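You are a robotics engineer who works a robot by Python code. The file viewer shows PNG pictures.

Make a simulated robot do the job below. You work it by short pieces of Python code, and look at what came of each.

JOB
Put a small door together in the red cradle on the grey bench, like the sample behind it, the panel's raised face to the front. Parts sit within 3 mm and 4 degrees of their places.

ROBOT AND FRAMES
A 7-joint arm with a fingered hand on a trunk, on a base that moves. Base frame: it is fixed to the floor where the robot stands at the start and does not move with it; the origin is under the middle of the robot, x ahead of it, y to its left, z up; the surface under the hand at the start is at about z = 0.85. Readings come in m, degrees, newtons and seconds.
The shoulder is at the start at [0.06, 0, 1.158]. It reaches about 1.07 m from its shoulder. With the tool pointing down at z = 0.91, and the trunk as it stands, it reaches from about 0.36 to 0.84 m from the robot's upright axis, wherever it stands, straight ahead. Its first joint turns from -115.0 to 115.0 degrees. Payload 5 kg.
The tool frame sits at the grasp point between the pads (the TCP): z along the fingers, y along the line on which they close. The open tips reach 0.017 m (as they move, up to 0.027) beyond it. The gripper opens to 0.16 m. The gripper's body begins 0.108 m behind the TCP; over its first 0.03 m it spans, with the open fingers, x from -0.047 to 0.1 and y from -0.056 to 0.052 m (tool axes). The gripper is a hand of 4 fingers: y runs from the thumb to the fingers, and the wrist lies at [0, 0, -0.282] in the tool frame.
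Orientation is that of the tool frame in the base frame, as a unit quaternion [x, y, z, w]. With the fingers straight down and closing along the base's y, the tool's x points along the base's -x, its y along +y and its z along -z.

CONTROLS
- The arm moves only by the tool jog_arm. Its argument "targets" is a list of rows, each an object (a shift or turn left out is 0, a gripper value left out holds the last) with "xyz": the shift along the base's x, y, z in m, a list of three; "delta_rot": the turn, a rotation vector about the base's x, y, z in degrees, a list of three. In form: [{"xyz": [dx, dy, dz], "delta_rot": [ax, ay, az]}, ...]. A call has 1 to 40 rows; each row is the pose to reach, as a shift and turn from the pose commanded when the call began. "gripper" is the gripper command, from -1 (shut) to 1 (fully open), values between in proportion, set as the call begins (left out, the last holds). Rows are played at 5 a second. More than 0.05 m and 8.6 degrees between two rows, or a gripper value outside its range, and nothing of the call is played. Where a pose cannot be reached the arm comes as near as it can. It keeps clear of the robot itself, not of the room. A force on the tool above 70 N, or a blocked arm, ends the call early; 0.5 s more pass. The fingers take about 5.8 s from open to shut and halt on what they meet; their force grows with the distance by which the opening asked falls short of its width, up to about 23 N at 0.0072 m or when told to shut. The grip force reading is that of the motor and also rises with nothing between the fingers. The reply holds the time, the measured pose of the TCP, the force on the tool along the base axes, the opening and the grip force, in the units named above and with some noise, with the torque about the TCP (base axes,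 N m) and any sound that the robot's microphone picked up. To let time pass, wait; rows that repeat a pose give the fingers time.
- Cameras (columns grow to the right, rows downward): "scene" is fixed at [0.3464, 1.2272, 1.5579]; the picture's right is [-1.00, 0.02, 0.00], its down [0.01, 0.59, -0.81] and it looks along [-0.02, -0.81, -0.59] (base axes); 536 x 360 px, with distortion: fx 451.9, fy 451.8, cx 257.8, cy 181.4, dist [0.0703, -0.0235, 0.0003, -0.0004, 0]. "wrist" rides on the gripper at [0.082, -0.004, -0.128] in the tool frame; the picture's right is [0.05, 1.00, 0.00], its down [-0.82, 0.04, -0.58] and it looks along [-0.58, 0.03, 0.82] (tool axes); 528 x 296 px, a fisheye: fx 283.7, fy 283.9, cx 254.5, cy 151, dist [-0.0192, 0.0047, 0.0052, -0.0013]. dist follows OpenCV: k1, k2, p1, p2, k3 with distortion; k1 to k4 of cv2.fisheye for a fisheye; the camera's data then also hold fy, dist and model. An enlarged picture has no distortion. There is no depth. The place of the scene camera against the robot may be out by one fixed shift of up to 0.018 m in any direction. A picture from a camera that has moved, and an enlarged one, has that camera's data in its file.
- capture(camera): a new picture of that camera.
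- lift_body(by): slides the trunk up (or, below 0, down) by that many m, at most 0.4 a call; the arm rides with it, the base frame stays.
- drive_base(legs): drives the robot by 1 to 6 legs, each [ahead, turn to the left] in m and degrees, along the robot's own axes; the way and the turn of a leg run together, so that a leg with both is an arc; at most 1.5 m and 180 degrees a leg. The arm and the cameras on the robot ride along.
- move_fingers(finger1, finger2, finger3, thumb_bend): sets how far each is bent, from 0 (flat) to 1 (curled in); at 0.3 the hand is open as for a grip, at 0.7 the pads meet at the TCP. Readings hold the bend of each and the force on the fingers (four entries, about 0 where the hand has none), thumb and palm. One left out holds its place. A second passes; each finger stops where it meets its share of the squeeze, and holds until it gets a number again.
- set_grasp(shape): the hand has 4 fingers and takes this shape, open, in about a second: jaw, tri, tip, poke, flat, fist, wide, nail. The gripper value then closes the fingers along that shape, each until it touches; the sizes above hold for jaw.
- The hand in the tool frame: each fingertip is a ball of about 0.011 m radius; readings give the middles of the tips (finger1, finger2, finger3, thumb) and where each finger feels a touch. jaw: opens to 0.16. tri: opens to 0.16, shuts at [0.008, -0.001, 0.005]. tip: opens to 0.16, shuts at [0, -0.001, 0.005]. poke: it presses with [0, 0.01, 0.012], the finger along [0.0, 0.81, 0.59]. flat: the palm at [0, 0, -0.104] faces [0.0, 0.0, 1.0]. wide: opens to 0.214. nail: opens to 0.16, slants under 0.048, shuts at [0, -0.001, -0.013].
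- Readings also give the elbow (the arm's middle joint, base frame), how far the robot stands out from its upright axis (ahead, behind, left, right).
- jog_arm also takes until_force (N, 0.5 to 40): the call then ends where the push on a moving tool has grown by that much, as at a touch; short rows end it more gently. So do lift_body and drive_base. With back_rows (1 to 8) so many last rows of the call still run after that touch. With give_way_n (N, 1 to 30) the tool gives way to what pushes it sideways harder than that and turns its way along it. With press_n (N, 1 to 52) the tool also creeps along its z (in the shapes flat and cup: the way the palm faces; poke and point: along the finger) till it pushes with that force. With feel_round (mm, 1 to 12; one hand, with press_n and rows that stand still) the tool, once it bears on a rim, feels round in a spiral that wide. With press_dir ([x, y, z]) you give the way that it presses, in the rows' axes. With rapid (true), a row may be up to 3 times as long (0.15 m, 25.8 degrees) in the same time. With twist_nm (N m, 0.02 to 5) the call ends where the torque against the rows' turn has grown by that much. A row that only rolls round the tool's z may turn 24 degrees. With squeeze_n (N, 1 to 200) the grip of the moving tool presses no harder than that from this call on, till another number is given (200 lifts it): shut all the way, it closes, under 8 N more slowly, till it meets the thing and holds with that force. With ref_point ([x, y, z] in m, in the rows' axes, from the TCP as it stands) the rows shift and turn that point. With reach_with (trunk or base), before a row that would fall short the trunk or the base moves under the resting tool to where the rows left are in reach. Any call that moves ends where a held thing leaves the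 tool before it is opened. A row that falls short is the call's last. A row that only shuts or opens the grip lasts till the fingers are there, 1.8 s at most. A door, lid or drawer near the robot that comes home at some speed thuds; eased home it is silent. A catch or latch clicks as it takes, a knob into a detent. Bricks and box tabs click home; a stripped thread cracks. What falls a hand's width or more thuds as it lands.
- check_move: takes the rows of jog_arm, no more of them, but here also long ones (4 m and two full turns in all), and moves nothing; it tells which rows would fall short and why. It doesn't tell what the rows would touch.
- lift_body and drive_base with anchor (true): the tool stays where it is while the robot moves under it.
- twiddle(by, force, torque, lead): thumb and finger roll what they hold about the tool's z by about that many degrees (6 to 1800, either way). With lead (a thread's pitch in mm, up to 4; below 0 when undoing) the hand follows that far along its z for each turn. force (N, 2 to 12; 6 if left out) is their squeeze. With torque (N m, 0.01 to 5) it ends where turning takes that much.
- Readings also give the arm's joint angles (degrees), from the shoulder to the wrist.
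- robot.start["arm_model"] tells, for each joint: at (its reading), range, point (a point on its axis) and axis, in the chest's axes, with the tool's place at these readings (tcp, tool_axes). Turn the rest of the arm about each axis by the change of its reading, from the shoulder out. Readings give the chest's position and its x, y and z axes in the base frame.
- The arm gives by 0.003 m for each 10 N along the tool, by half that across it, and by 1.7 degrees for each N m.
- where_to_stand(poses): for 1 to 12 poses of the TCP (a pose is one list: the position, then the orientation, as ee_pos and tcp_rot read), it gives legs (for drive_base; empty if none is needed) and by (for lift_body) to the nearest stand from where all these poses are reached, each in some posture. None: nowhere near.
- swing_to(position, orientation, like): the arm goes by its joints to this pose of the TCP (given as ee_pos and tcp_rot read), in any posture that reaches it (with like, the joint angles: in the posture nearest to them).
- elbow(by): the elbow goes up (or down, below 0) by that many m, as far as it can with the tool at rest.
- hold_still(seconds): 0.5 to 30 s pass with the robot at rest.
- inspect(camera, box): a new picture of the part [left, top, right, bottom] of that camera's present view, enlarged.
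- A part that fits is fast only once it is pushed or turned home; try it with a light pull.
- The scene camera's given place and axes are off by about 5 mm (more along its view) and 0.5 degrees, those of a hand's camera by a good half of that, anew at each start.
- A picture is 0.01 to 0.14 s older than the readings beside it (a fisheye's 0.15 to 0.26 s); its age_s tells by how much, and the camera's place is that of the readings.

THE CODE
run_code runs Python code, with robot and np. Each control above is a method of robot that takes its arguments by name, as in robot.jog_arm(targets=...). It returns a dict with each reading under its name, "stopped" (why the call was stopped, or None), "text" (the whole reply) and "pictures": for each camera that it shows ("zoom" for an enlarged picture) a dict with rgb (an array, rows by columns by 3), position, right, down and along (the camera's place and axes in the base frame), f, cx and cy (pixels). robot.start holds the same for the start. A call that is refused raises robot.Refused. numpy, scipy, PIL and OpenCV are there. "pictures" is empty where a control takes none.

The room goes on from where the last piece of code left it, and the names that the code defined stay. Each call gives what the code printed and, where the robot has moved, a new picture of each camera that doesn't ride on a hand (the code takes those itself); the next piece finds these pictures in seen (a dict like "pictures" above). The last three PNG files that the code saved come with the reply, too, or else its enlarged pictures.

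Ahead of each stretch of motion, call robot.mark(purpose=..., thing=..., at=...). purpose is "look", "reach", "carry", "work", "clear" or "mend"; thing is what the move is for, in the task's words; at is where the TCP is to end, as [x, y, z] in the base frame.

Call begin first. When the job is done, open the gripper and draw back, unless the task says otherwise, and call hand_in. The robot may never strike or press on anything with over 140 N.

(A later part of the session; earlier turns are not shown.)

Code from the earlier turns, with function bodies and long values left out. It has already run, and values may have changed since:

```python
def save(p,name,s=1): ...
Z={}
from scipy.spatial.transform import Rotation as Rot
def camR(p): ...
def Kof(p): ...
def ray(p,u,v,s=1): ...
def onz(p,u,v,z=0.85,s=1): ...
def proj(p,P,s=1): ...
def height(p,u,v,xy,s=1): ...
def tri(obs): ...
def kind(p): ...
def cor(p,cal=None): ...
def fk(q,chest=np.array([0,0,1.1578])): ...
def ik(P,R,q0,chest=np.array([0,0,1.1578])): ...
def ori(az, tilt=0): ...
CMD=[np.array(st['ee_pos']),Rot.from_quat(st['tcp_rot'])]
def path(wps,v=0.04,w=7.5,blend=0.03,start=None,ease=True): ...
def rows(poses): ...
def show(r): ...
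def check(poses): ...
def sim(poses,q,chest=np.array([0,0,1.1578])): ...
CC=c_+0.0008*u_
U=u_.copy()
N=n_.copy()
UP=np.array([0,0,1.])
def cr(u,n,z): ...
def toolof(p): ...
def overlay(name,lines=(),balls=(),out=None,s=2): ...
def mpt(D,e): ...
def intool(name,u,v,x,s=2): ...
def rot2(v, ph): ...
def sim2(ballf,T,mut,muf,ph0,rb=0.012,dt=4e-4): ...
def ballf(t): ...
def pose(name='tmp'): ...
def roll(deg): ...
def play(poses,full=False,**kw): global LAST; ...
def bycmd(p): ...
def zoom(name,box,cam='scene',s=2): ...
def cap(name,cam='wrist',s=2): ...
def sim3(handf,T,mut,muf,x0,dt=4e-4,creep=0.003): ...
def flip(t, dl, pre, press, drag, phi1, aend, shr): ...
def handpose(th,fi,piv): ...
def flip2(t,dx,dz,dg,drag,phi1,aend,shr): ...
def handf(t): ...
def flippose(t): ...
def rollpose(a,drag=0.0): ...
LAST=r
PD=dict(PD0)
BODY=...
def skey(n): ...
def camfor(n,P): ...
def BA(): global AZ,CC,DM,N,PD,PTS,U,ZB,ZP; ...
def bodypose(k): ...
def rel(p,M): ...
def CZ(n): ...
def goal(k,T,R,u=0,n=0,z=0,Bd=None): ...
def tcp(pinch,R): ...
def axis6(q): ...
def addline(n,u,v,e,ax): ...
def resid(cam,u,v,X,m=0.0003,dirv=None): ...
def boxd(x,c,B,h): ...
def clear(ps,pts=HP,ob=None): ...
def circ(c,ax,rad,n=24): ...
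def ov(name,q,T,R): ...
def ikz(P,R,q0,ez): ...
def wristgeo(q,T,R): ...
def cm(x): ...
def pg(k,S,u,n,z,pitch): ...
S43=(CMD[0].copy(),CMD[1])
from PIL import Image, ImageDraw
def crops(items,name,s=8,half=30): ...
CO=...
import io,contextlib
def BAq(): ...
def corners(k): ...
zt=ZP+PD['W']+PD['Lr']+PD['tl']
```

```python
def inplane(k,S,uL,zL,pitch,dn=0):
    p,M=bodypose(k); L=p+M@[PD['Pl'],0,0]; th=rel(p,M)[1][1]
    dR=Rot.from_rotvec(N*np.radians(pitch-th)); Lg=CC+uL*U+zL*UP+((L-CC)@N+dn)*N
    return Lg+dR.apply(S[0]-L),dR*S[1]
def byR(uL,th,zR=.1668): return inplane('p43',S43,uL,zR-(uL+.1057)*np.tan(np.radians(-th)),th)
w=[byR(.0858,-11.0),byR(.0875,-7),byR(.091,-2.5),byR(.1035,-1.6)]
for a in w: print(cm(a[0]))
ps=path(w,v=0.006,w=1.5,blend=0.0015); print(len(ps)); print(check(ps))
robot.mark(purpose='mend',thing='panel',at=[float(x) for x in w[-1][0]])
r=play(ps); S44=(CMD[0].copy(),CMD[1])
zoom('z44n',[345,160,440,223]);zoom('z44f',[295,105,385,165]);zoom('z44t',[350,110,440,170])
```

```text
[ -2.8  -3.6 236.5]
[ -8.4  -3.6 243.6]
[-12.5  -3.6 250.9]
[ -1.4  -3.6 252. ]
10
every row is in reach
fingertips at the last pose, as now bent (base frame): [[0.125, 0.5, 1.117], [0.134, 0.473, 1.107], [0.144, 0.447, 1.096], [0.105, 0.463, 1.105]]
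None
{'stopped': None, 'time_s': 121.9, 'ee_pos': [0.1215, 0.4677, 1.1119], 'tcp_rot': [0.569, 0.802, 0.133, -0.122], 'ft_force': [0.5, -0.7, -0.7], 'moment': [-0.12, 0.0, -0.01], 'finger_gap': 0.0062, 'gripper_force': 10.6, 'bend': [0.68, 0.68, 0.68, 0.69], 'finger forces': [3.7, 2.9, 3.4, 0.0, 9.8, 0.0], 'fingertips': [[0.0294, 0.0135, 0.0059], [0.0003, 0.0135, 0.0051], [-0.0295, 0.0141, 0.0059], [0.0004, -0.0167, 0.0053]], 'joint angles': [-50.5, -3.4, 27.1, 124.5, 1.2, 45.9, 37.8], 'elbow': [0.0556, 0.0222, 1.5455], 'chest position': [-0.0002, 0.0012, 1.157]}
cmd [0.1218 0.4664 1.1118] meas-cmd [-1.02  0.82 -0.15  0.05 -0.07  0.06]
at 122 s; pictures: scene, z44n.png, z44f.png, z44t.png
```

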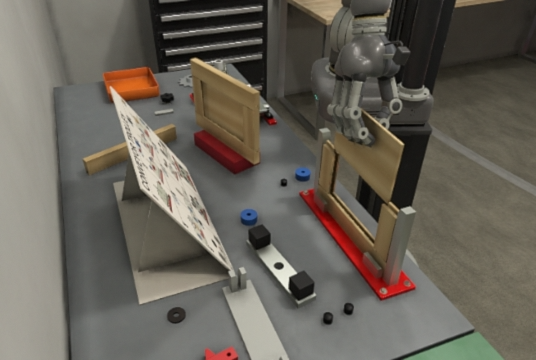

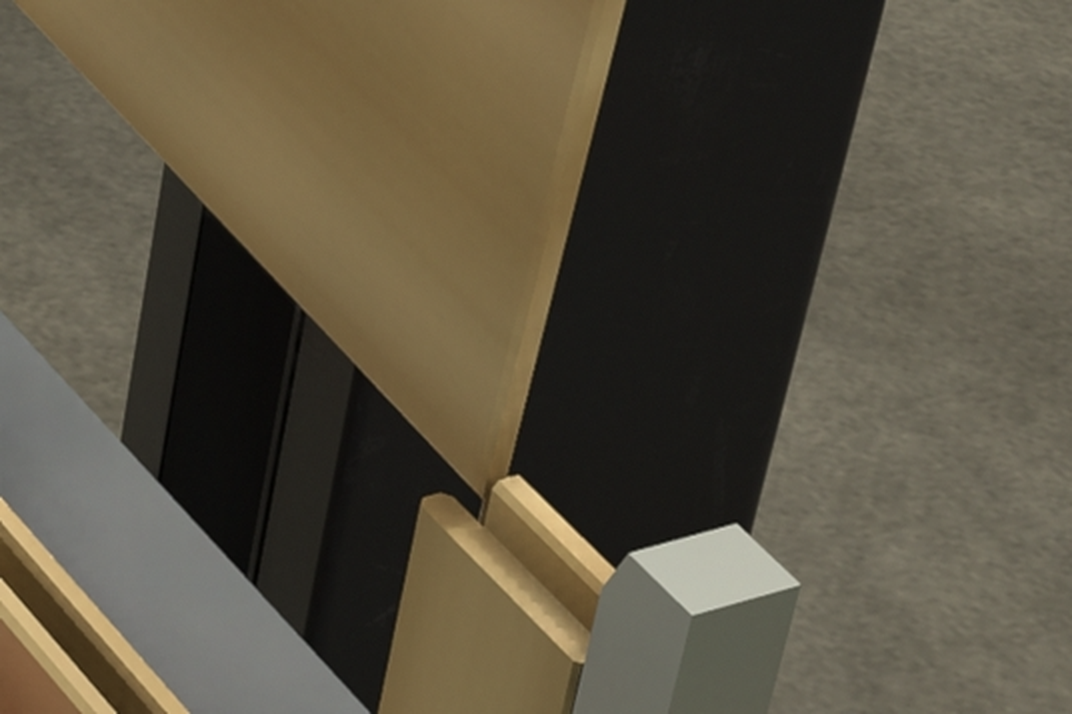

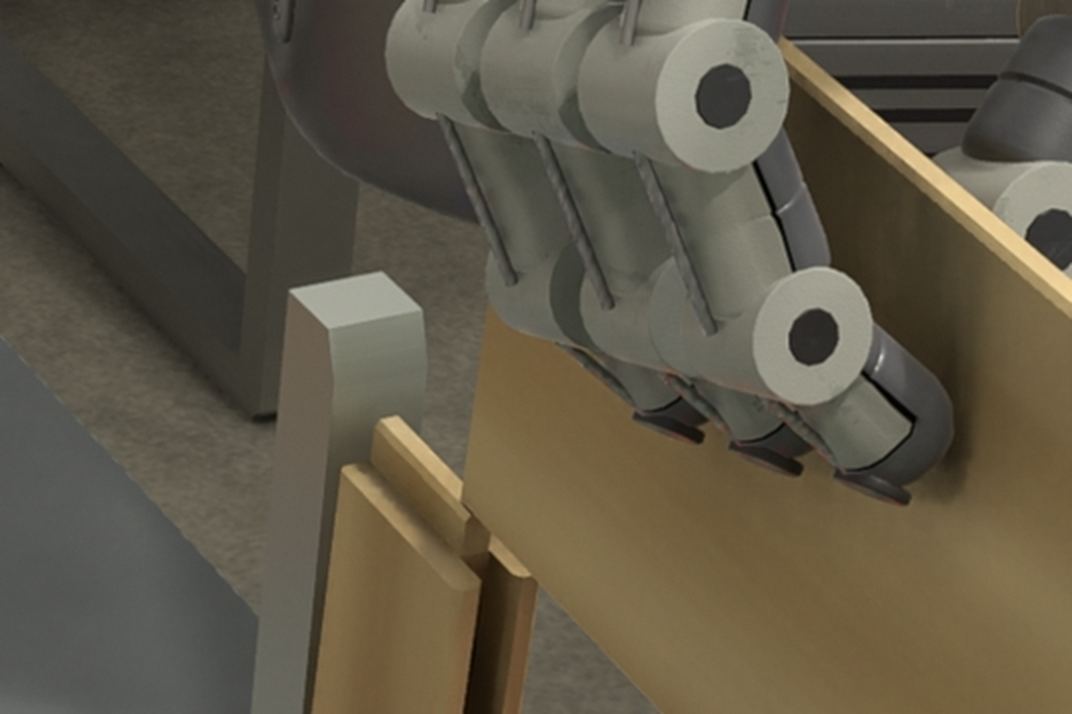

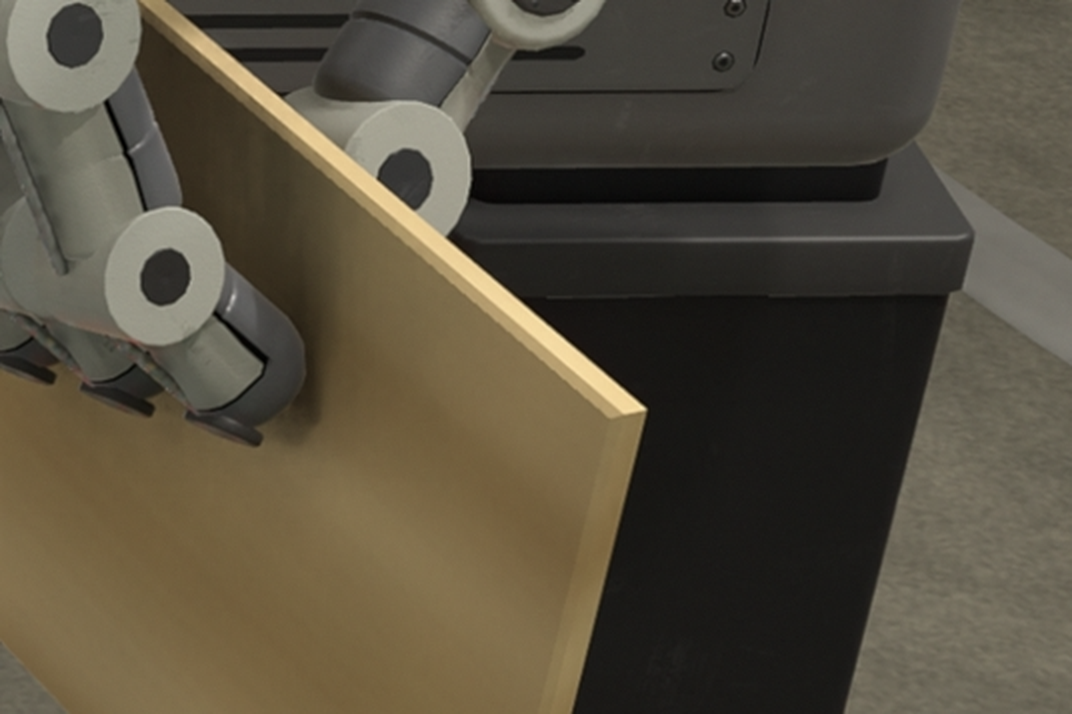

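```python
zoom('w44n',[200,0,300,100],'wrist'); zoom('w44f',[190,190,300,296],'wrist')
crops([('z44f',460,510),('z44f',380,440),('z44n',490,500),('z44t',630,420),('z44f',500,580),('z41t',630,420)],'c1.png')
```

```text
z44f origin(2x) 400 450 scale 4.0
z44f origin(2x) 320 380 scale 4.0
z44n origin(2x) 430 440 scale 4.0
z44t origin(2x) 570 360 scale 4.0
z44f origin(2x) 440 520 scale 4.0
z41t origin(2x) 570 360 scale 4.0
at 122 s; pictures: w44n.png, w44f.png, c1.png
```

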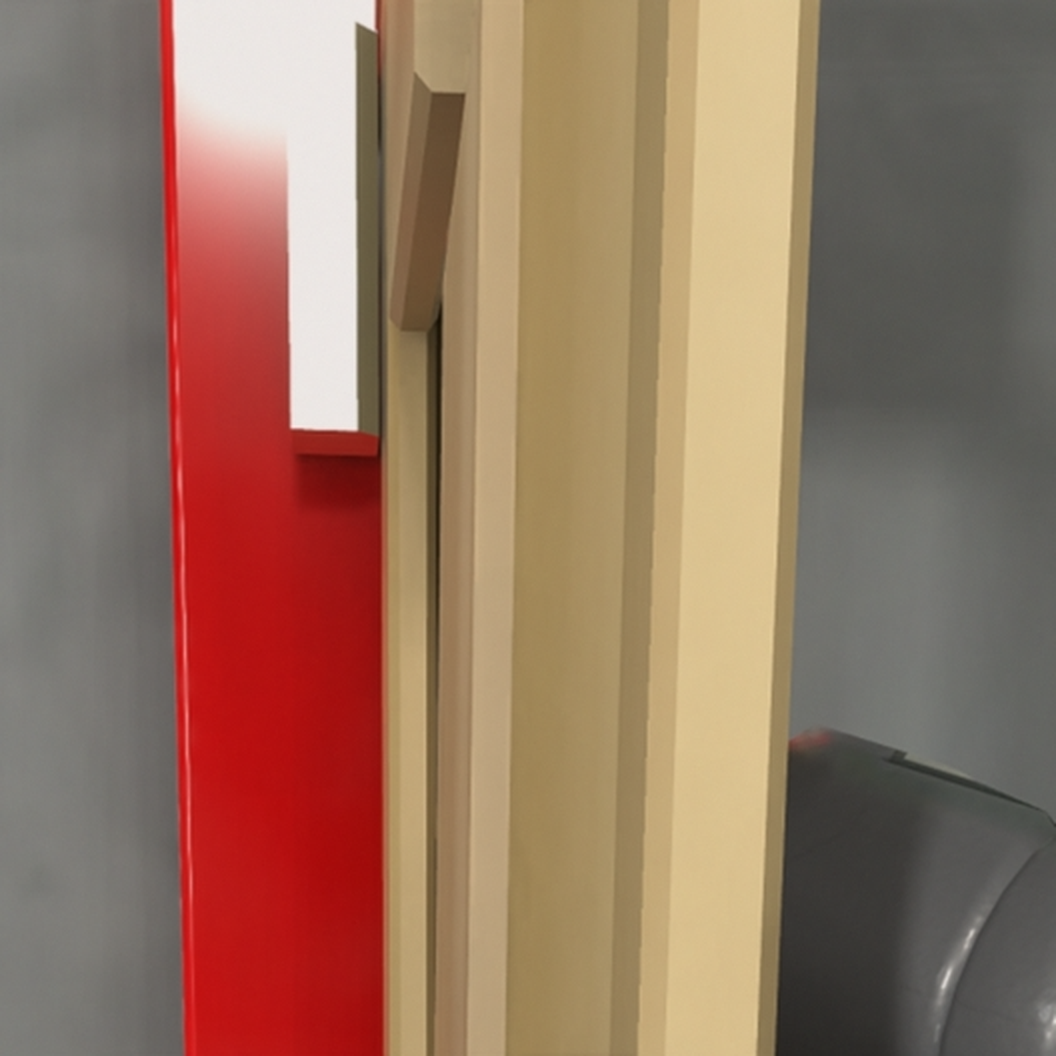

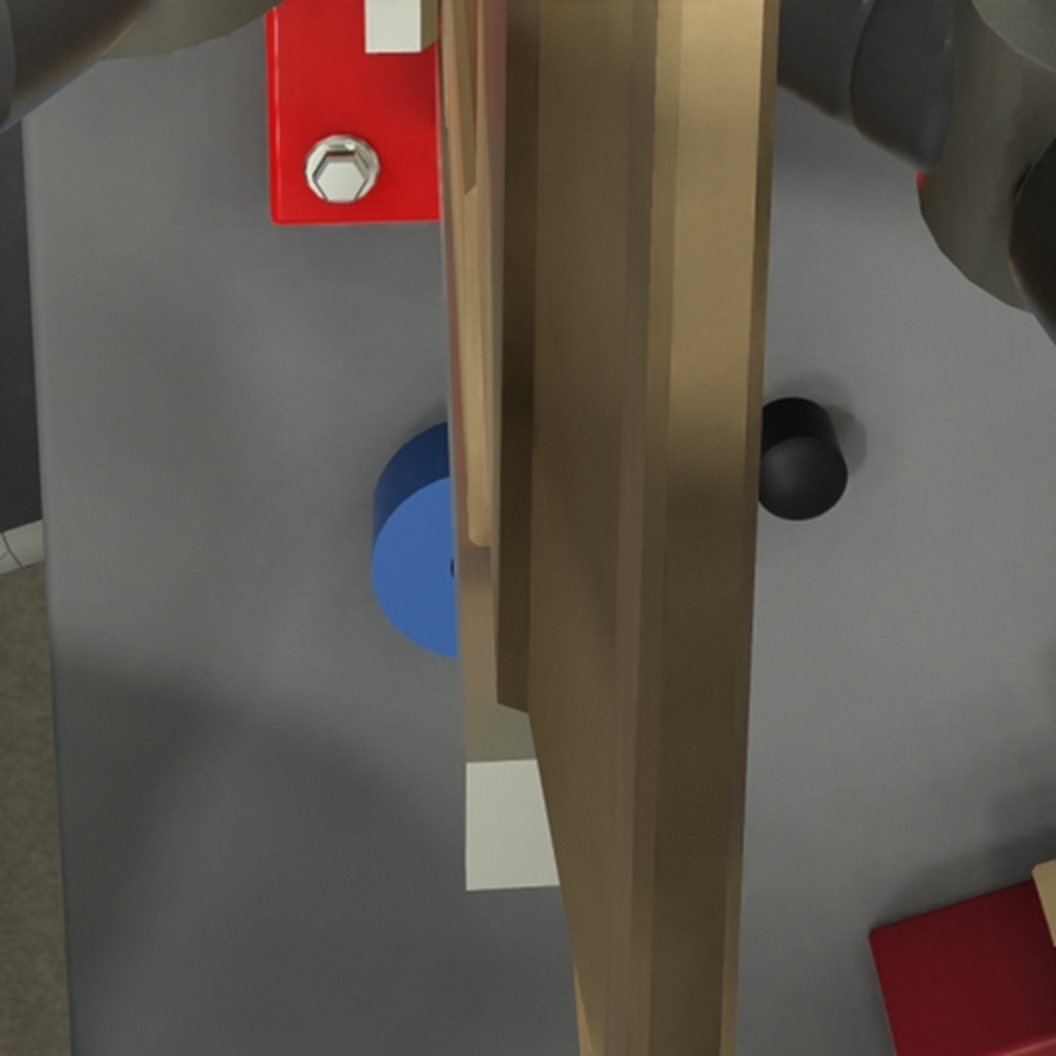

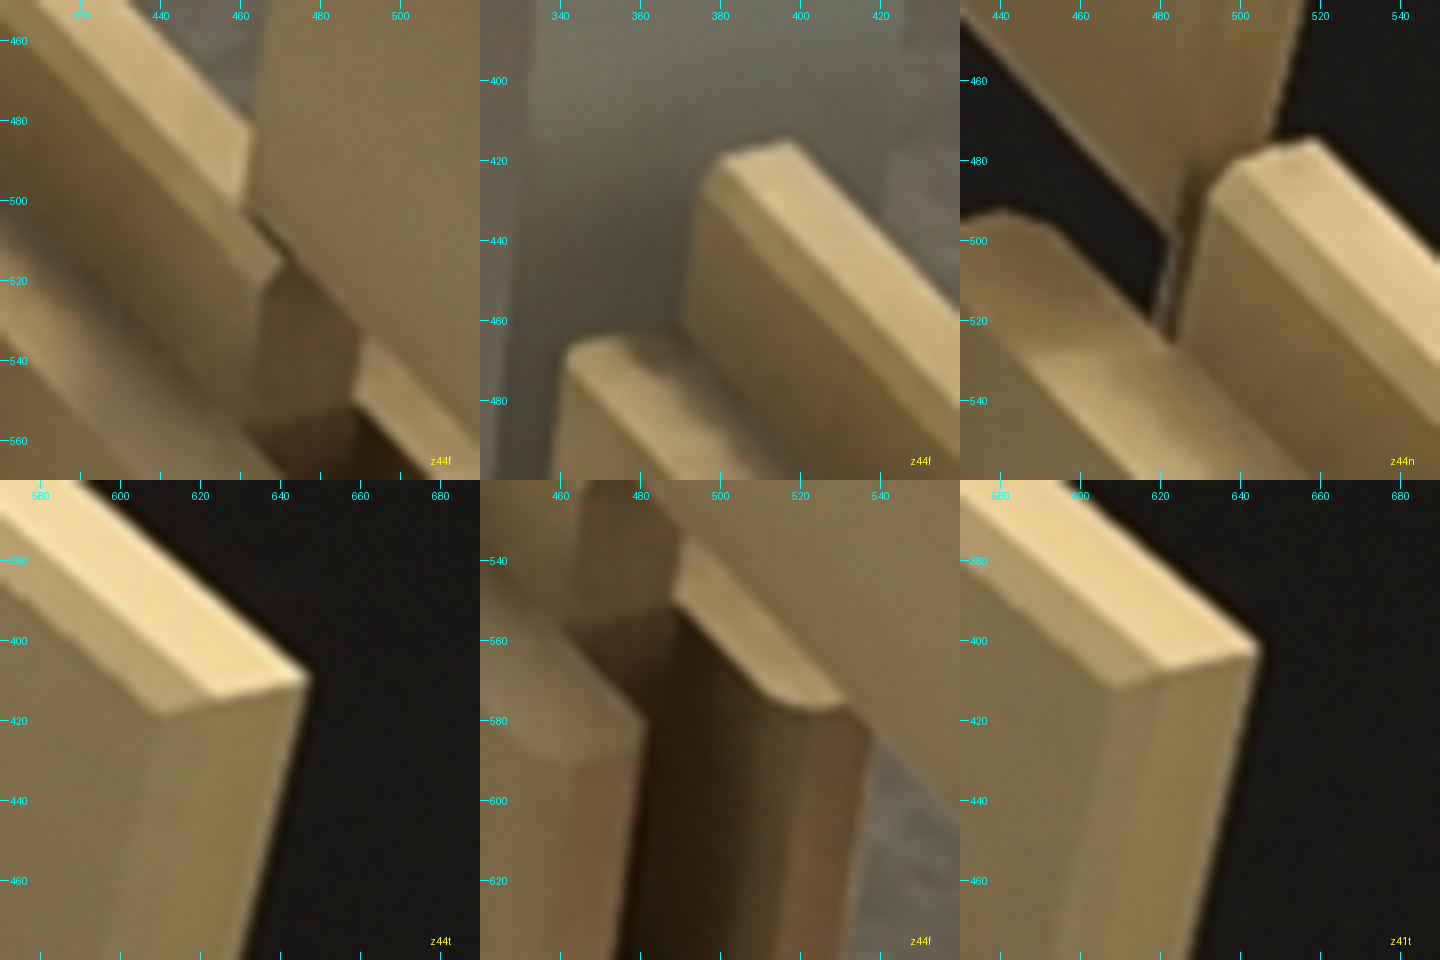

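```python
CO+=[('w44n',291,428,'uj0,-nj1,hj'),('w44f',467,890,'-up1,-np,hp'),('w44f',366,52,'-uj1,-nj1,hj')]
BODY['p44']=dict(p=cr(0,0,ZP+.162),obs=[('z44t',648,409,'Pl,-pt+pc,Ph'),('z44t',623,415,'Pl,pt-pc,Ph'),('z44t',610,419,'Pl-pl,pt,Ph-pl'),('z44f',461,501,'-Pl,pt-pc,0'),('z44n',481,497,'.1,pt-pc,0',0),('z44n',515,441,'Pl,-pt+pc,.01',2),
 ('w44n',699,3,'.07,-pt+pc,Ph',0),('w44n',800,3,'.07,pt-pc,Ph',0),('w44n',820,3,'.07,pt,Ph-pl',0),('w44n',669,3,'.07,-pt,Ph-pl',0),
 ('w44f',497,702,'-Pl+b1,-pt-fr,Ph-b1'),('w44f',649,1053,'-.09,-pt+pc,Ph',0),('w44f',721,1053,'-.09,pt-pc,Ph',0)])
BODY['rL44']=dict(p=cr(.14,0,ZP+.0452),obs=[('z44n',499,480,'-W+gd,tt-tc,Lr+tl'),('z44n',519,474,'-W+gd,-tt+tc,Lr+tl'),('z44n',492,489,'-W+gd,tt,Lr+tl-tc'),('z44n',484,526,'-W+gd,tt,Lr'),('z44n',423,496,'-W+c,th,Lr'),
  ('w44n',414,73,'-W+c,-th,Lr'),('w44n',431,93,'-W,-th+c,Lr'),('w44n',391,320,'-W+c,-th,0'),('w44n',401,331,'-W,-th+c,0')])
BAq(); Bc=np.c_[U,N,UP]
for k in ('p40','p41','p43','p44'): corners(k)
p,M=bodypose('rL44'); print(rel(p,M), cm(p+M@[-PD['W']+PD['gd'],0,PD['Lr']+PD['tl']]))
for n,u,v,z,l in [('z44f',471,515,zt,'R tenon inner back'),('z44f',461,557,zt-.0091,'foot back'),('z44f',488,549,zt-.0091,'foot front'),('z44f',380,420,zt,'outer back'),('z44f',397,415,zt,'outer front')]:
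    print(l,cm(onz(CZ(n),u,v,z,2)))
print(LAST['text'])
```

```text
chi2 270.8 n 577 par 239 [(2.6, "(('w32_p', 301, 810, '-Pl+pl,-pt,Ph-pl'), 'p0')"), (2.9, "('z_crR', 403, 415, '-uj1,nj1,0')"), (2.9, "(('z36b', 443, 95, '-W+c,th,Lr'), 'r36')"), (4.9, "(('z44n', 423, 496, '-W+c,th,Lr'), 'rL44')")]
{'scene': array([ 0.0048,  0.0041,  0.0095,  0.0018, -0.0042, -0.0011]), 'wrist': array([-0.0005, -0.002 ,  0.0007, -0.0007,  0.0003, -0.0001])} 0.8501358955947835
{'cx': 0.1246, 'cy': 0.4691, 'yaw': 1.9291, 'zp': 0.8599, 'uj0': 0.0851, 'uj1': 0.135, 'nj0': 0.01, 'nj1': 0.0221, 'hj': 0.024, 'up0': 0.1407, 'up1': 0.1607, 'np': 0.01, 'hp': 0.1825} 110.52963493971528
{'Lh': 0.1403, 'th': 0.0095, 'W': 0.0452, 'c': 0.0015, 'g': 0.0033, 'gd': 0.01, 'Lr': 0.1103, 'tl': 0.0091, 'tt': 0.0033, 'tc': 0.0014, 'Pl': 0.1042, 'Ph': 0.1295, 'b0': 0.014, 'b1': 0.0302, 'fr': 0.0061, 'pt': 0.0029, 'pc': 0.001, 'pl': 0.0012}

station [0.0884 0.5184 1.25  ] [-0.8  0.7  0.1] [ 0.14  0.07 -0.02]
station [0.0899 0.5147 1.2334] [0.2 0.2 1. ] [ 0.04 -0.04 -0.08]
station [0.098  0.493  1.2587] [ 0.4 -1.2 -0.3] [-0.2   0.01  0.13]
p40 (array([  1.49,  -1.19, 181.49]), array([ 1.32, -0.64,  0.6 ])) L [105.7  -2.3 180.3] R [-102.7   -0.1  182.6]
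p41 (array([ -2.41,  -0.88, 162.8 ]), array([ 0.13, -1.13, -0.16])) L [101.8  -0.6 160.8] R [-106.6   -1.2  164.9]
p43 (array([-16.5,   0.7, 147.5]), array([ -0.77, -11.33,  -0.92])) L [ 85.7   2.5 127. ] R [-118.7   -1.1  167.9]
p44 (array([ -1.93,   0.35, 162.26]), array([-0.77, -1.22, -0.54])) L [102.2   1.3 160. ] R [-106.1   -0.7  164.5]
(array([139.25,   0.63,  45.54]), array([-0.23,  0.12, -0.04])) [103.8   0.1 164.9]
R tenon inner back [-101.1    1.8  164.5]
foot back [-101.4    2.8  155.4]
foot front [-102.    -3.3  155.4]
outer back [-137.7    1.1  164.5]
outer front [-138.1   -2.8  164.5]
time_s: 121.9
ee_pos: [0.1215, 0.4677, 1.1119]
tcp_rot: [0.569, 0.802, 0.133, -0.122]
ft_force: [0.5, -0.7, -0.7]
moment: [-0.12, 0.0, -0.01]
finger_gap: 0.0062
gripper_force: 10.6
shape: jaw
bend: [0.68, 0.68, 0.68, 0.69]
finger forces: [3.7, 2.9, 3.4, 0.0, 9.8, 0.0]
fingertips: [[0.0294, 0.0135, 0.0059], [0.0003, 0.0135, 0.0051], [-0.0295, 0.0141, 0.0059], [0.0004, -0.0167, 0.0053]]
touch: [[0.0296, 0.0046, 0.006], [0.0001, 0.0049, 0.006], [-0.0302, 0.0053, 0.0047], [-0.0007, -0.007, 0.0043]]
joint angles: [-50.5, -3.4, 27.1, 124.5, 1.2, 45.9, 37.8]
elbow: [0.0556, 0.0222, 1.5455]
joints allow a turn about the tool's z of: [130.0, -210.0]
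trunk travel left (down, up): [-0.767, 0.223]
robot x, y, heading: [-0.0029, 0.002, -0.2]
stands out: [0.302, 0.302, 0.519, 0.345]
chest position: [-0.0002, 0.0012, 1.157]
chest axes: [[1.0, 0.0, 0.0], [0.0, 1.0, -0.0003], [0.0, 0.0003, 1.0]]
at 122 s; pictures: none, as the robot has not moved
```

```python
zoom('z44r',[285,135,385,205]); zoom('z44l',[340,200,450,275])
```

```text
at 122 s; pictures: z44r.png, z44l.png
```

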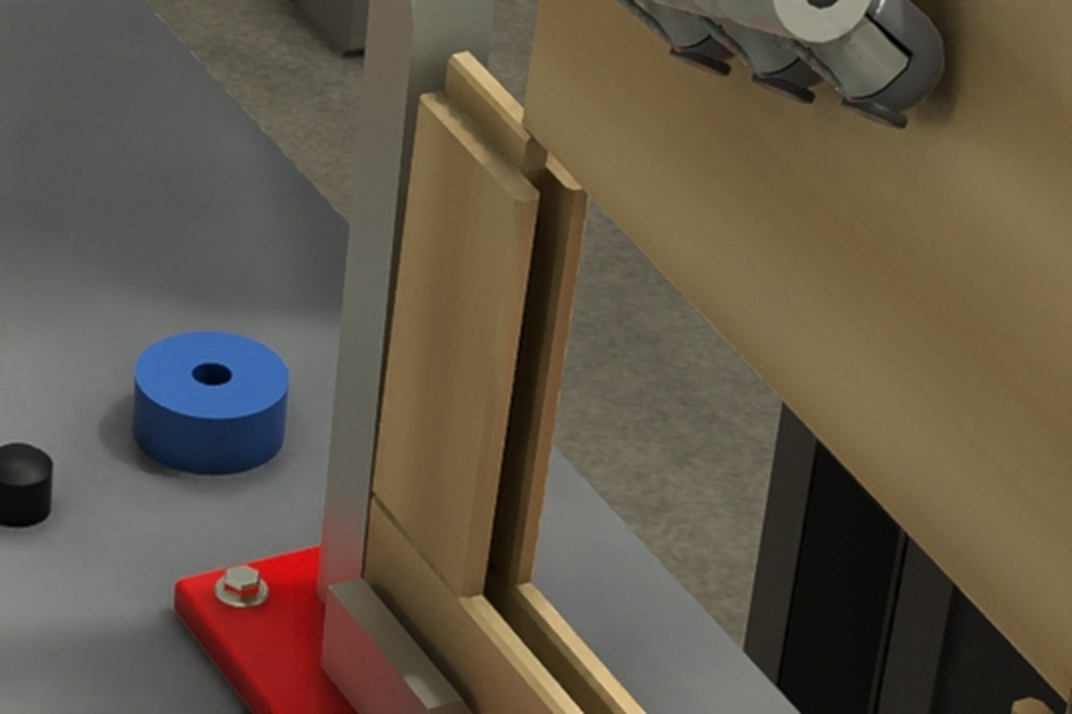

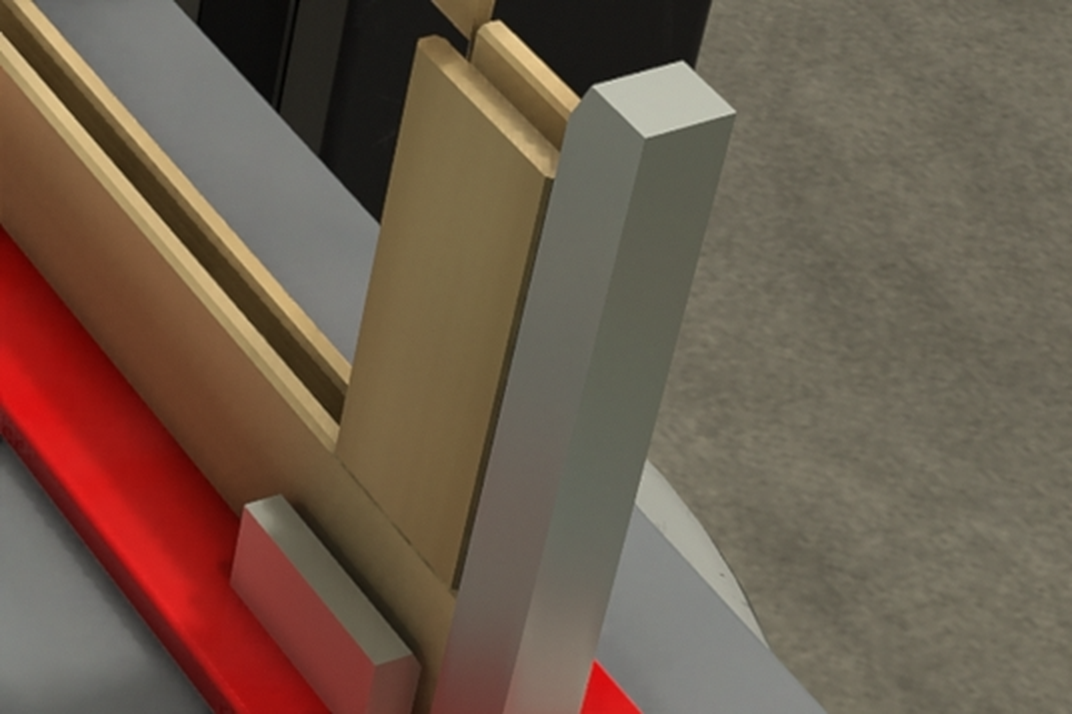

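```python
def pR(k,S,uR,zR,pitch,n=0.0001,yaw=-0.15,roll=-0.3):
    Bd=Rot.from_rotvec(np.radians(pitch)*N+np.radians(yaw)*UP+np.radians(roll)*U).as_matrix()@np.c_[U,N,UP]
    a=np.radians(pitch); return goal(k,*S,u=uR+PD['Pl']*np.cos(a),n=n,z=zR+PD['Pl']*np.sin(a),Bd=Bd)
w=[pR('p44',S44,-.1065,.1685,0.4),pR('p44',S44,-.0985,.168,0.7),pR('p44',S44,-.0985,.1598,2.6),pR('p44',S44,-.1062,.1598,2.4)]
for a in w: print(cm(a[0]))
ps=path(w,v=0.004,w=1.0,blend=0.001); print(len(ps))
robot.mark(purpose='mend',thing='panel',at=[float(x) for x in w[-1][0]])
r=play(ps); S45=(CMD[0].copy(),CMD[1])
zoom('z45t',[350,110,440,170]);zoom('w45n',[200,0,300,100],'wrist'); zoom('w45f',[190,190,300,296],'wrist');zoom('z45n',[345,160,440,223]);zoom('z45f',[295,105,385,165])
crops([('z45f',460,520),('z45f',380,440),('z45n',500,480)],'c1.png')
```

```text
[ -4.4  -3.1 258.9]
[  3.1  -3.1 258.9]
[  0.   -3.1 254. ]
[ -7.4  -3.1 253.7]
9
{'stopped': None, 'time_s': 124.1, 'ee_pos': [0.1263, 0.4611, 1.1126], 'tcp_rot': [0.563, 0.799, 0.148, -0.153], 'ft_force': [0.5, -0.3, -2.1], 'moment': [0.0, 0.02, 0.02], 'finger_gap': 0.0062, 'gripper_force': 10.0, 'bend': [0.69, 0.68, 0.68, 0.69], 'finger forces': [3.5, 2.7, 3.2, 0.0, 9.8, 0.0], 'fingertips': [[0.0294, 0.0135, 0.0059], [0.0003, 0.0135, 0.0051], [-0.0295, 0.0141, 0.0059], [0.0004, -0.0167, 0.0053]], 'joint angles': [-50.3, -5.8, 24.5, 127.7, 10.2, 43.0, 29.6], 'elbow': [0.0441, 0.008, 1.5442], 'chest position': [-0.0002, 0.001, 1.157]}
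cmd [0.1243 0.4611 1.1136] meas-cmd [-0.06  0.01 -0.67  0.12  0.21 -0.14]
z45f origin(2x) 400 460 scale 4.0
z45f origin(2x) 320 380 scale 4.0
z45n origin(2x) 440 420 scale 4.0
at 124 s; pictures: scene, z45n.png, z45f.png, c1.png
```

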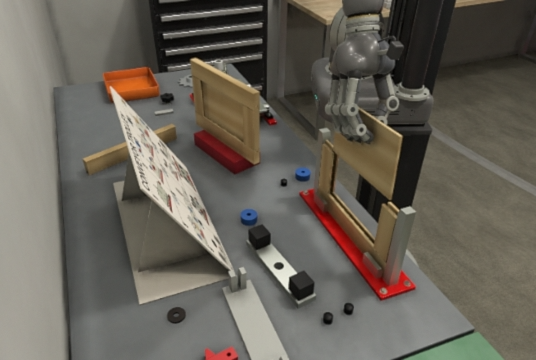

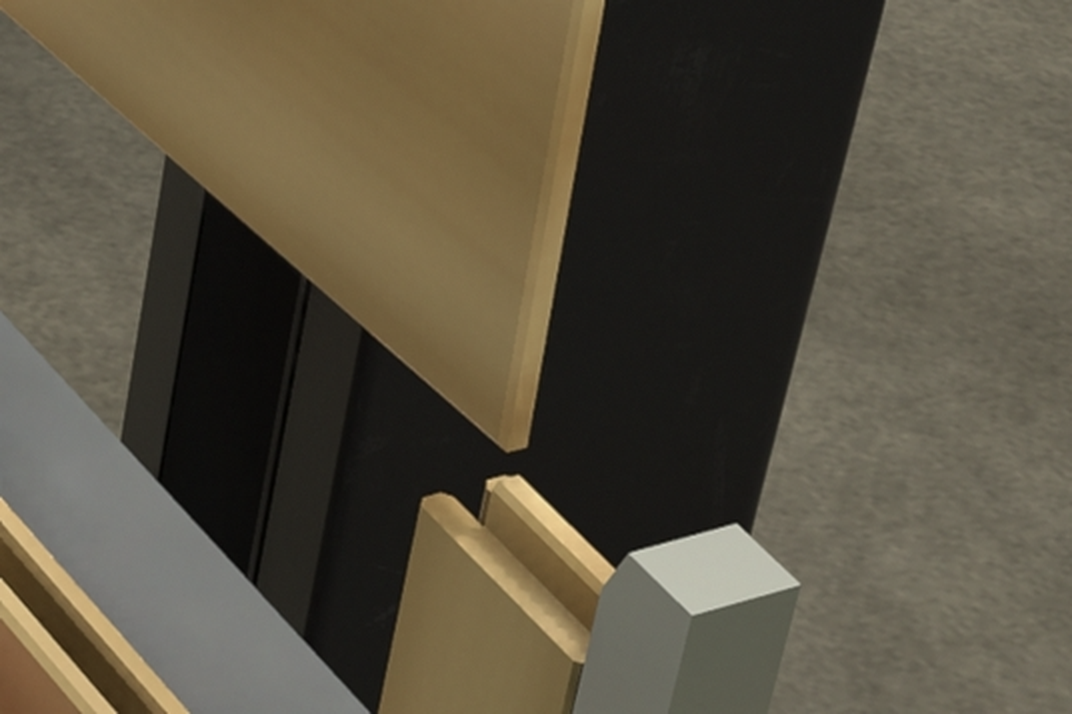

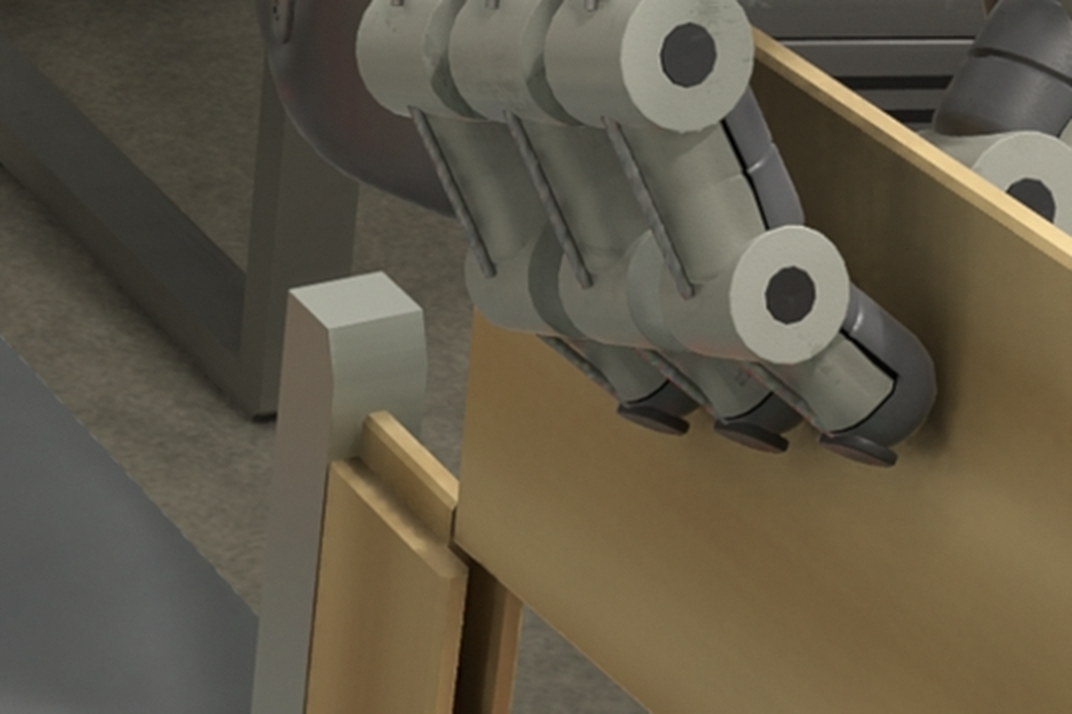

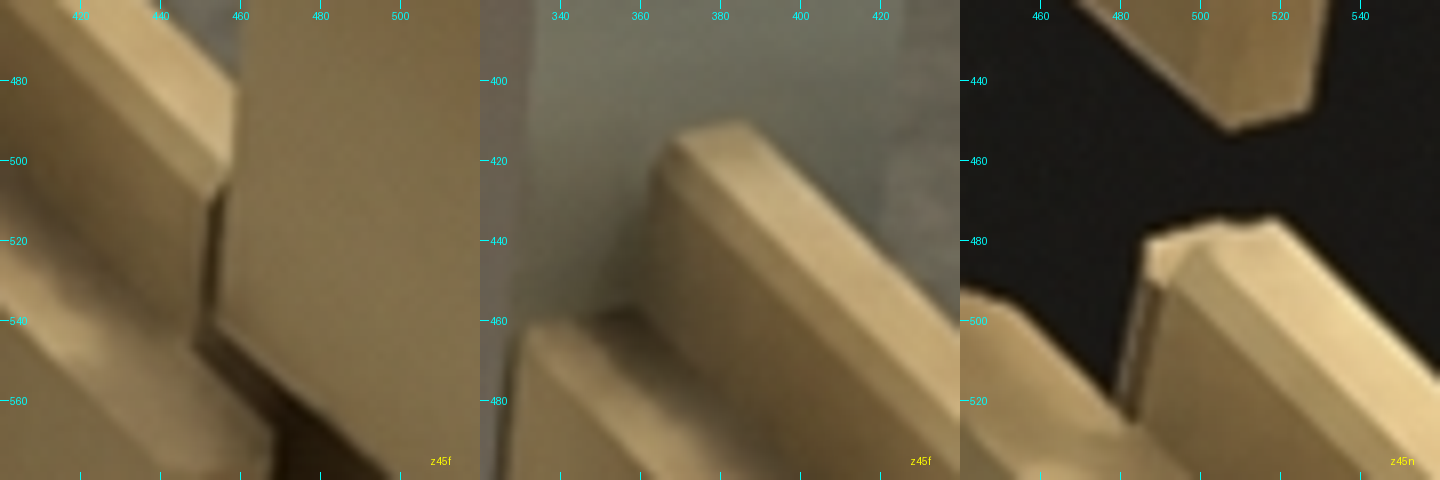

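```python
for n in ('z45t','w45n','w45f'): save(Z[n],n+'.png',2)
```

```text
at 124 s; pictures: z45t.png, w45n.png, w45f.png
```

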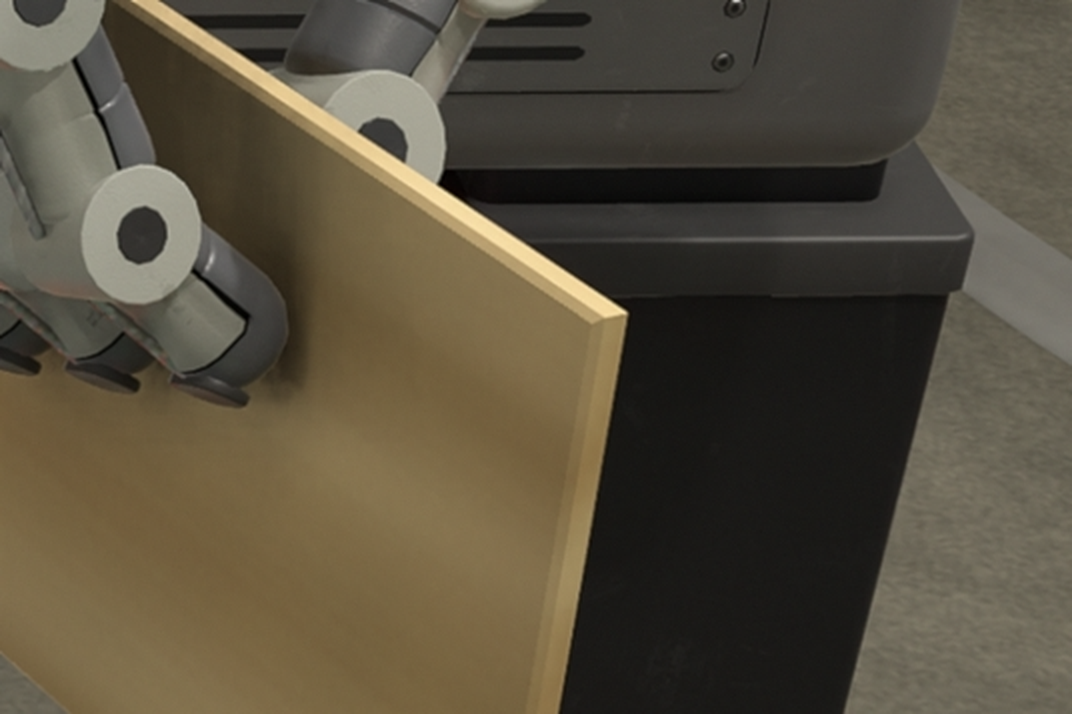

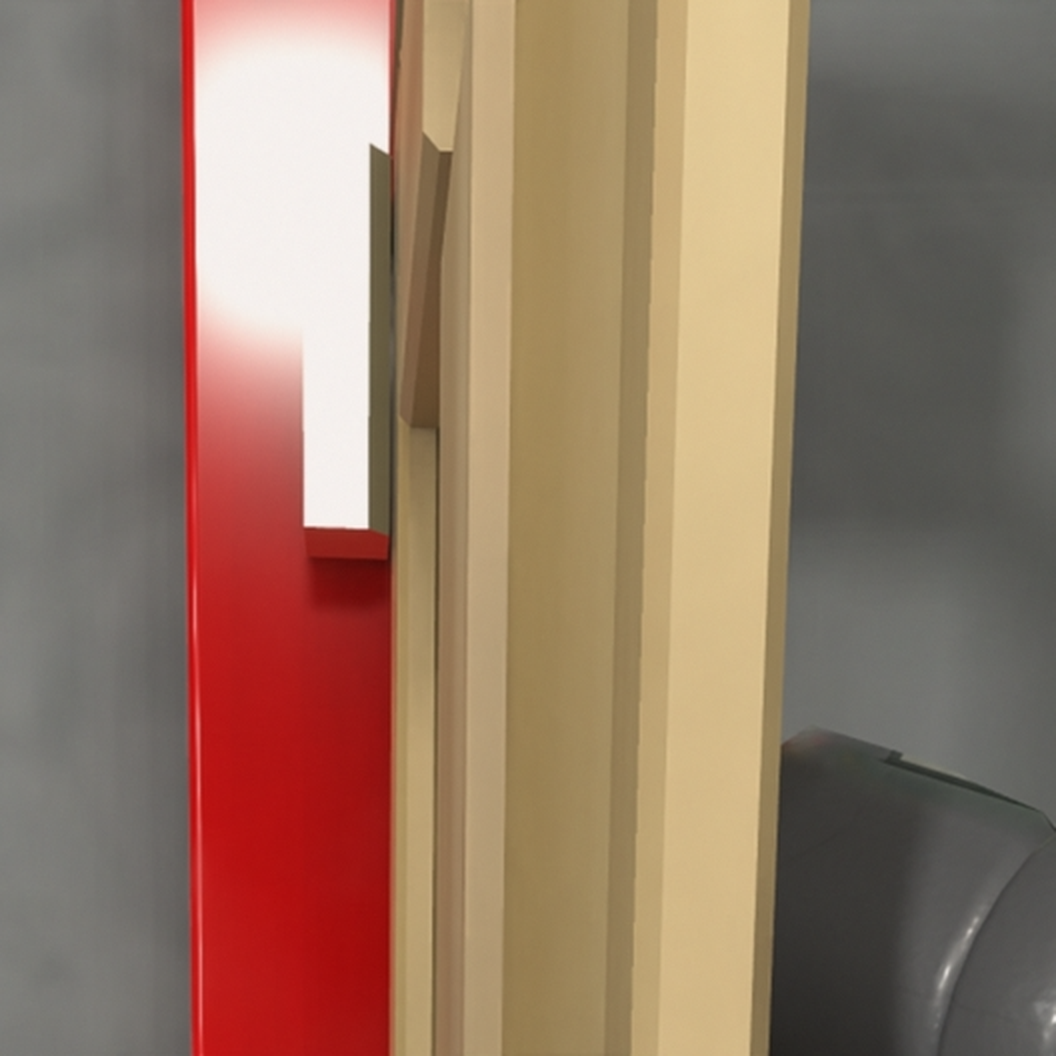

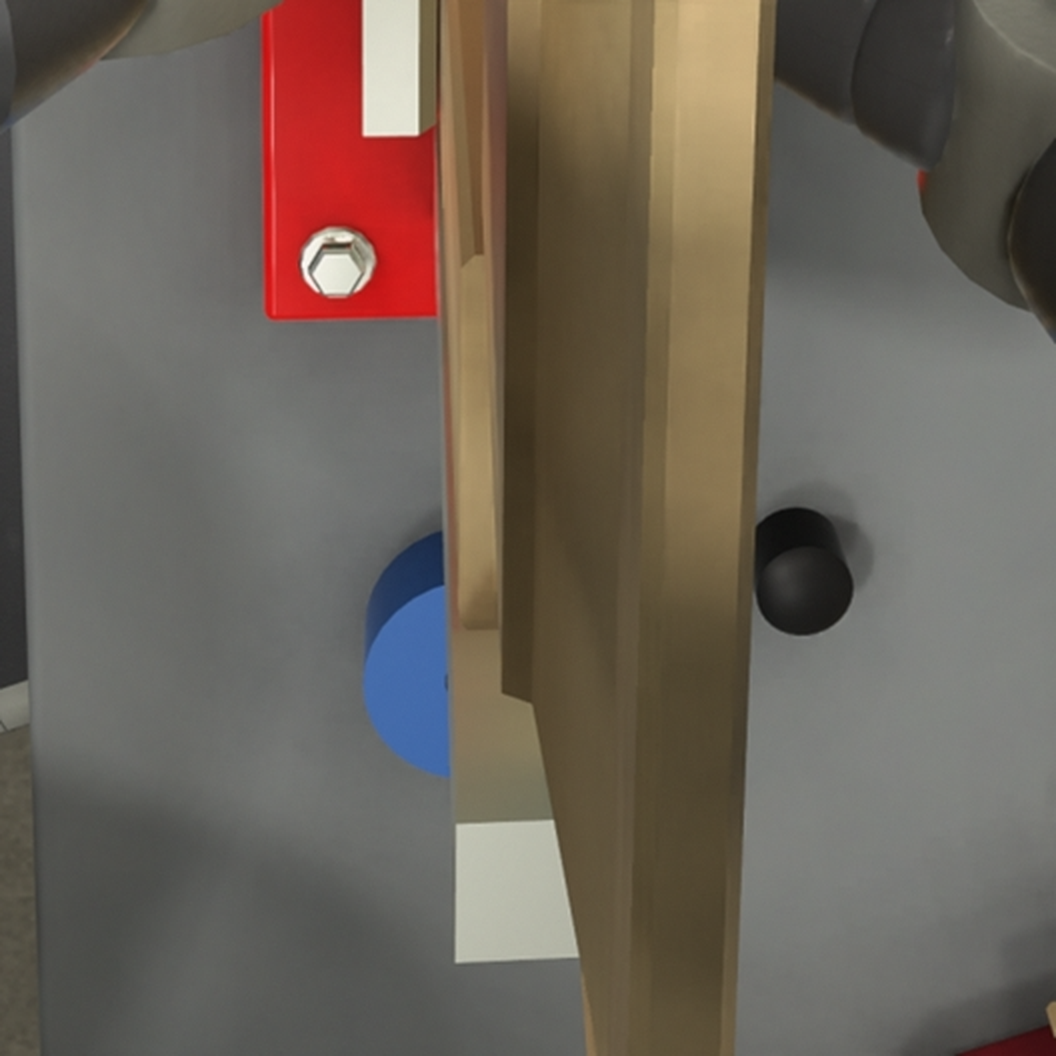

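```python
CO+=[('w45n',304,526,'uj0,-nj1,hj'),('w45f',456,963,'-up1,-np,hp'),('w45f',363,136,'-uj1,-nj1,hj')]
BODY['p45']=dict(p=cr(0,0,ZP+.163),obs=[('z45t',627,313,'Pl,-pt+pc,Ph'),('z45t',603,319,'Pl,pt-pc,Ph'),('z45t',589,323,'Pl-pl,pt,Ph-pl'),('z45f',454,540,'-Pl,pt-pc,0'),('z45n',507,452.5,'Pl,pt-pc,0'),('z45n',527.5,447,'Pl,-pt+pc,0'),
 ('w45n',689,3,'.07,-pt+pc,Ph',0),('w45n',790,3,'.07,pt-pc,Ph',0),('w45n',810,3,'.07,pt,Ph-pl',0),('w45n',659,3,'.07,-pt,Ph-pl',0),
 ('w45f',502,693,'-Pl+b1,-pt-fr,Ph-b1'),('w45f',649,1053,'-.09,-pt+pc,Ph',0),('w45f',721,1053,'-.09,pt-pc,Ph',0)])
BODY['rL44']['obs']=[o for o in BODY['rL44']['obs'] if o[1]!=423]+[('w45n',423,132,'-W+c,-th,Lr'),('w45n',440,152,'-W,-th+c,Lr'),('w45n',401,417,'-W+c,-th,0'),('w45n',411,428,'-W,-th+c,0')]
BODY['rR45']=dict(p=cr(-.14,0,ZP+.0452),obs=[('z45f',448,546,'W-gd,tt,Lr'),('z45f',452,510,'W-gd,tt,Lr+tl-tc'),('z45f',368,414,'0,tt-tc,Lr+tl'),('z45f',386,410,'0,-tt+tc,Lr+tl'),('w45f',461,266,'W-c,-th,Lr'),('w45f',472,255,'W,-th+c,Lr'),('w45f',467,629,'0,-th+.001,Lr')])
BAq(); Bc=np.c_[U,N,UP]
for k in ('p44','p45'): corners(k)
p,M=bodypose('rL44'); print(rel(p,M), cm(p+M@[-PD['W']+PD['gd'],0,PD['Lr']+PD['tl']]))
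p,M=bodypose('rR45'); print(rel(p,M), cm(p+M@[PD['W']-PD['gd'],0,PD['Lr']+PD['tl']]))
```

```text
chi2 284.6 n 629 par 257 [(2.6, "(('w32_p', 301, 810, '-Pl+pl,-pt,Ph-pl'), 'p0')"), (2.6, "(('z45f', 454, 540, '-Pl,pt-pc,0'), 'p45')"), (2.8, "('z_crR', 403, 415, '-uj1,nj1,0')"), (3.0, "(('z36b', 443, 95, '-W+c,th,Lr'), 'r36')")]
{'scene': array([ 0.0048,  0.0045,  0.0095,  0.0023, -0.0042, -0.0011]), 'wrist': array([-0.0005, -0.0019,  0.0008, -0.0003, -0.0002, -0.0003])} 0.8502128489602152
{'cx': 0.1246, 'cy': 0.4691, 'yaw': 1.9287, 'zp': 0.8599, 'uj0': 0.0851, 'uj1': 0.1351, 'nj0': 0.01, 'nj1': 0.0221, 'hj': 0.024, 'up0': 0.1407, 'up1': 0.1608, 'np': 0.01, 'hp': 0.1824} 110.50777310539566
{'Lh': 0.1403, 'th': 0.0095, 'W': 0.0451, 'c': 0.0015, 'g': 0.0033, 'gd': 0.01, 'Lr': 0.1102, 'tl': 0.0091, 'tt': 0.0032, 'tc': 0.0012, 'Pl': 0.1042, 'Ph': 0.1294, 'b0': 0.014, 'b1': 0.0302, 'fr': 0.0061, 'pt': 0.0029, 'pc': 0.001, 'pl': 0.0013}

station [0.0899 0.5147 1.2334] [0.2 0.3 1.1] [ 0.01 -0.07 -0.09]
station [0.098  0.493  1.2587] [ 0.6 -1.1 -0.4] [-0.27  0.05  0.05]
station [0.1047 0.4792 1.2623] [ 0.2 -0.2 -0.5] [0.27 0.1  0.15]
p44 (array([ -1.5 ,   0.67, 162.69]), array([-0.77, -1.25, -0.58])) L [102.7   1.7 160.4] R [-105.7   -0.4  165. ]
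p45 (array([  0.98,   1.08, 164.35]), array([-0.73,  3.81,  0.17])) L [105.    0.7 171.3] R [-103.     1.4  157.4]
(array([139.44,  -0.53,  45.43]), array([-0.09,  0.15,  1.58])) [104.    0.3 164.7]
(array([-140.47,    1.97,   44.85]), array([-0.95,  0.28,  0.11])) [-105.9   -0.1  164.4]
at 124 s; pictures: none, as the robot has not moved
```

```python
def panel_edges():
    d=PD; E=[]
    def rect(a,n,b): 
        P=[(-d['Pl']+a,n,b),(d['Pl']-a,n,b),(d['Pl']-a,n,d['Ph']-b),(-d['Pl']+a,n,d['Ph']-b)]; return list(zip(P,P[1:]+P[:1]))
    return rect(d['b1'],-d['pt']-d['fr'],d['b1'])+rect(0,d['pt']-d['pc'],0)+rect(0,-d['pt']+d['pc'],0)
def overlay(n,k,E,out,step=25):
    im=Image.fromarray(Z[n]['rgb'].astype(np.uint8)); im=im.resize((im.width*2,im.height*2),Image.BICUBIC); dr=ImageDraw.Draw(im); p,M=bodypose(k); cam=CZ(n)
    for i,(a,b) in enumerate(E):
        for t in np.linspace(0,1,step):
            x=proj(cam,p+M@(np.array(a)*(1-t)+np.array(b)*t),2)[0]; dr.ellipse([x[0]-1,x[1]-1,x[0]+1,x[1]+1],fill=['cyan','blue','magenta'][i//4%3])
    im.save(out)
overlay('w45n','p45',panel_edges(),'o1.png');overlay('w45f','p45',panel_edges(),'o2.png');overlay('z45f','p45',panel_edges(),'o3.png')
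```

```text
at 124 s; pictures: o1.png, o2.png, o3.png
```

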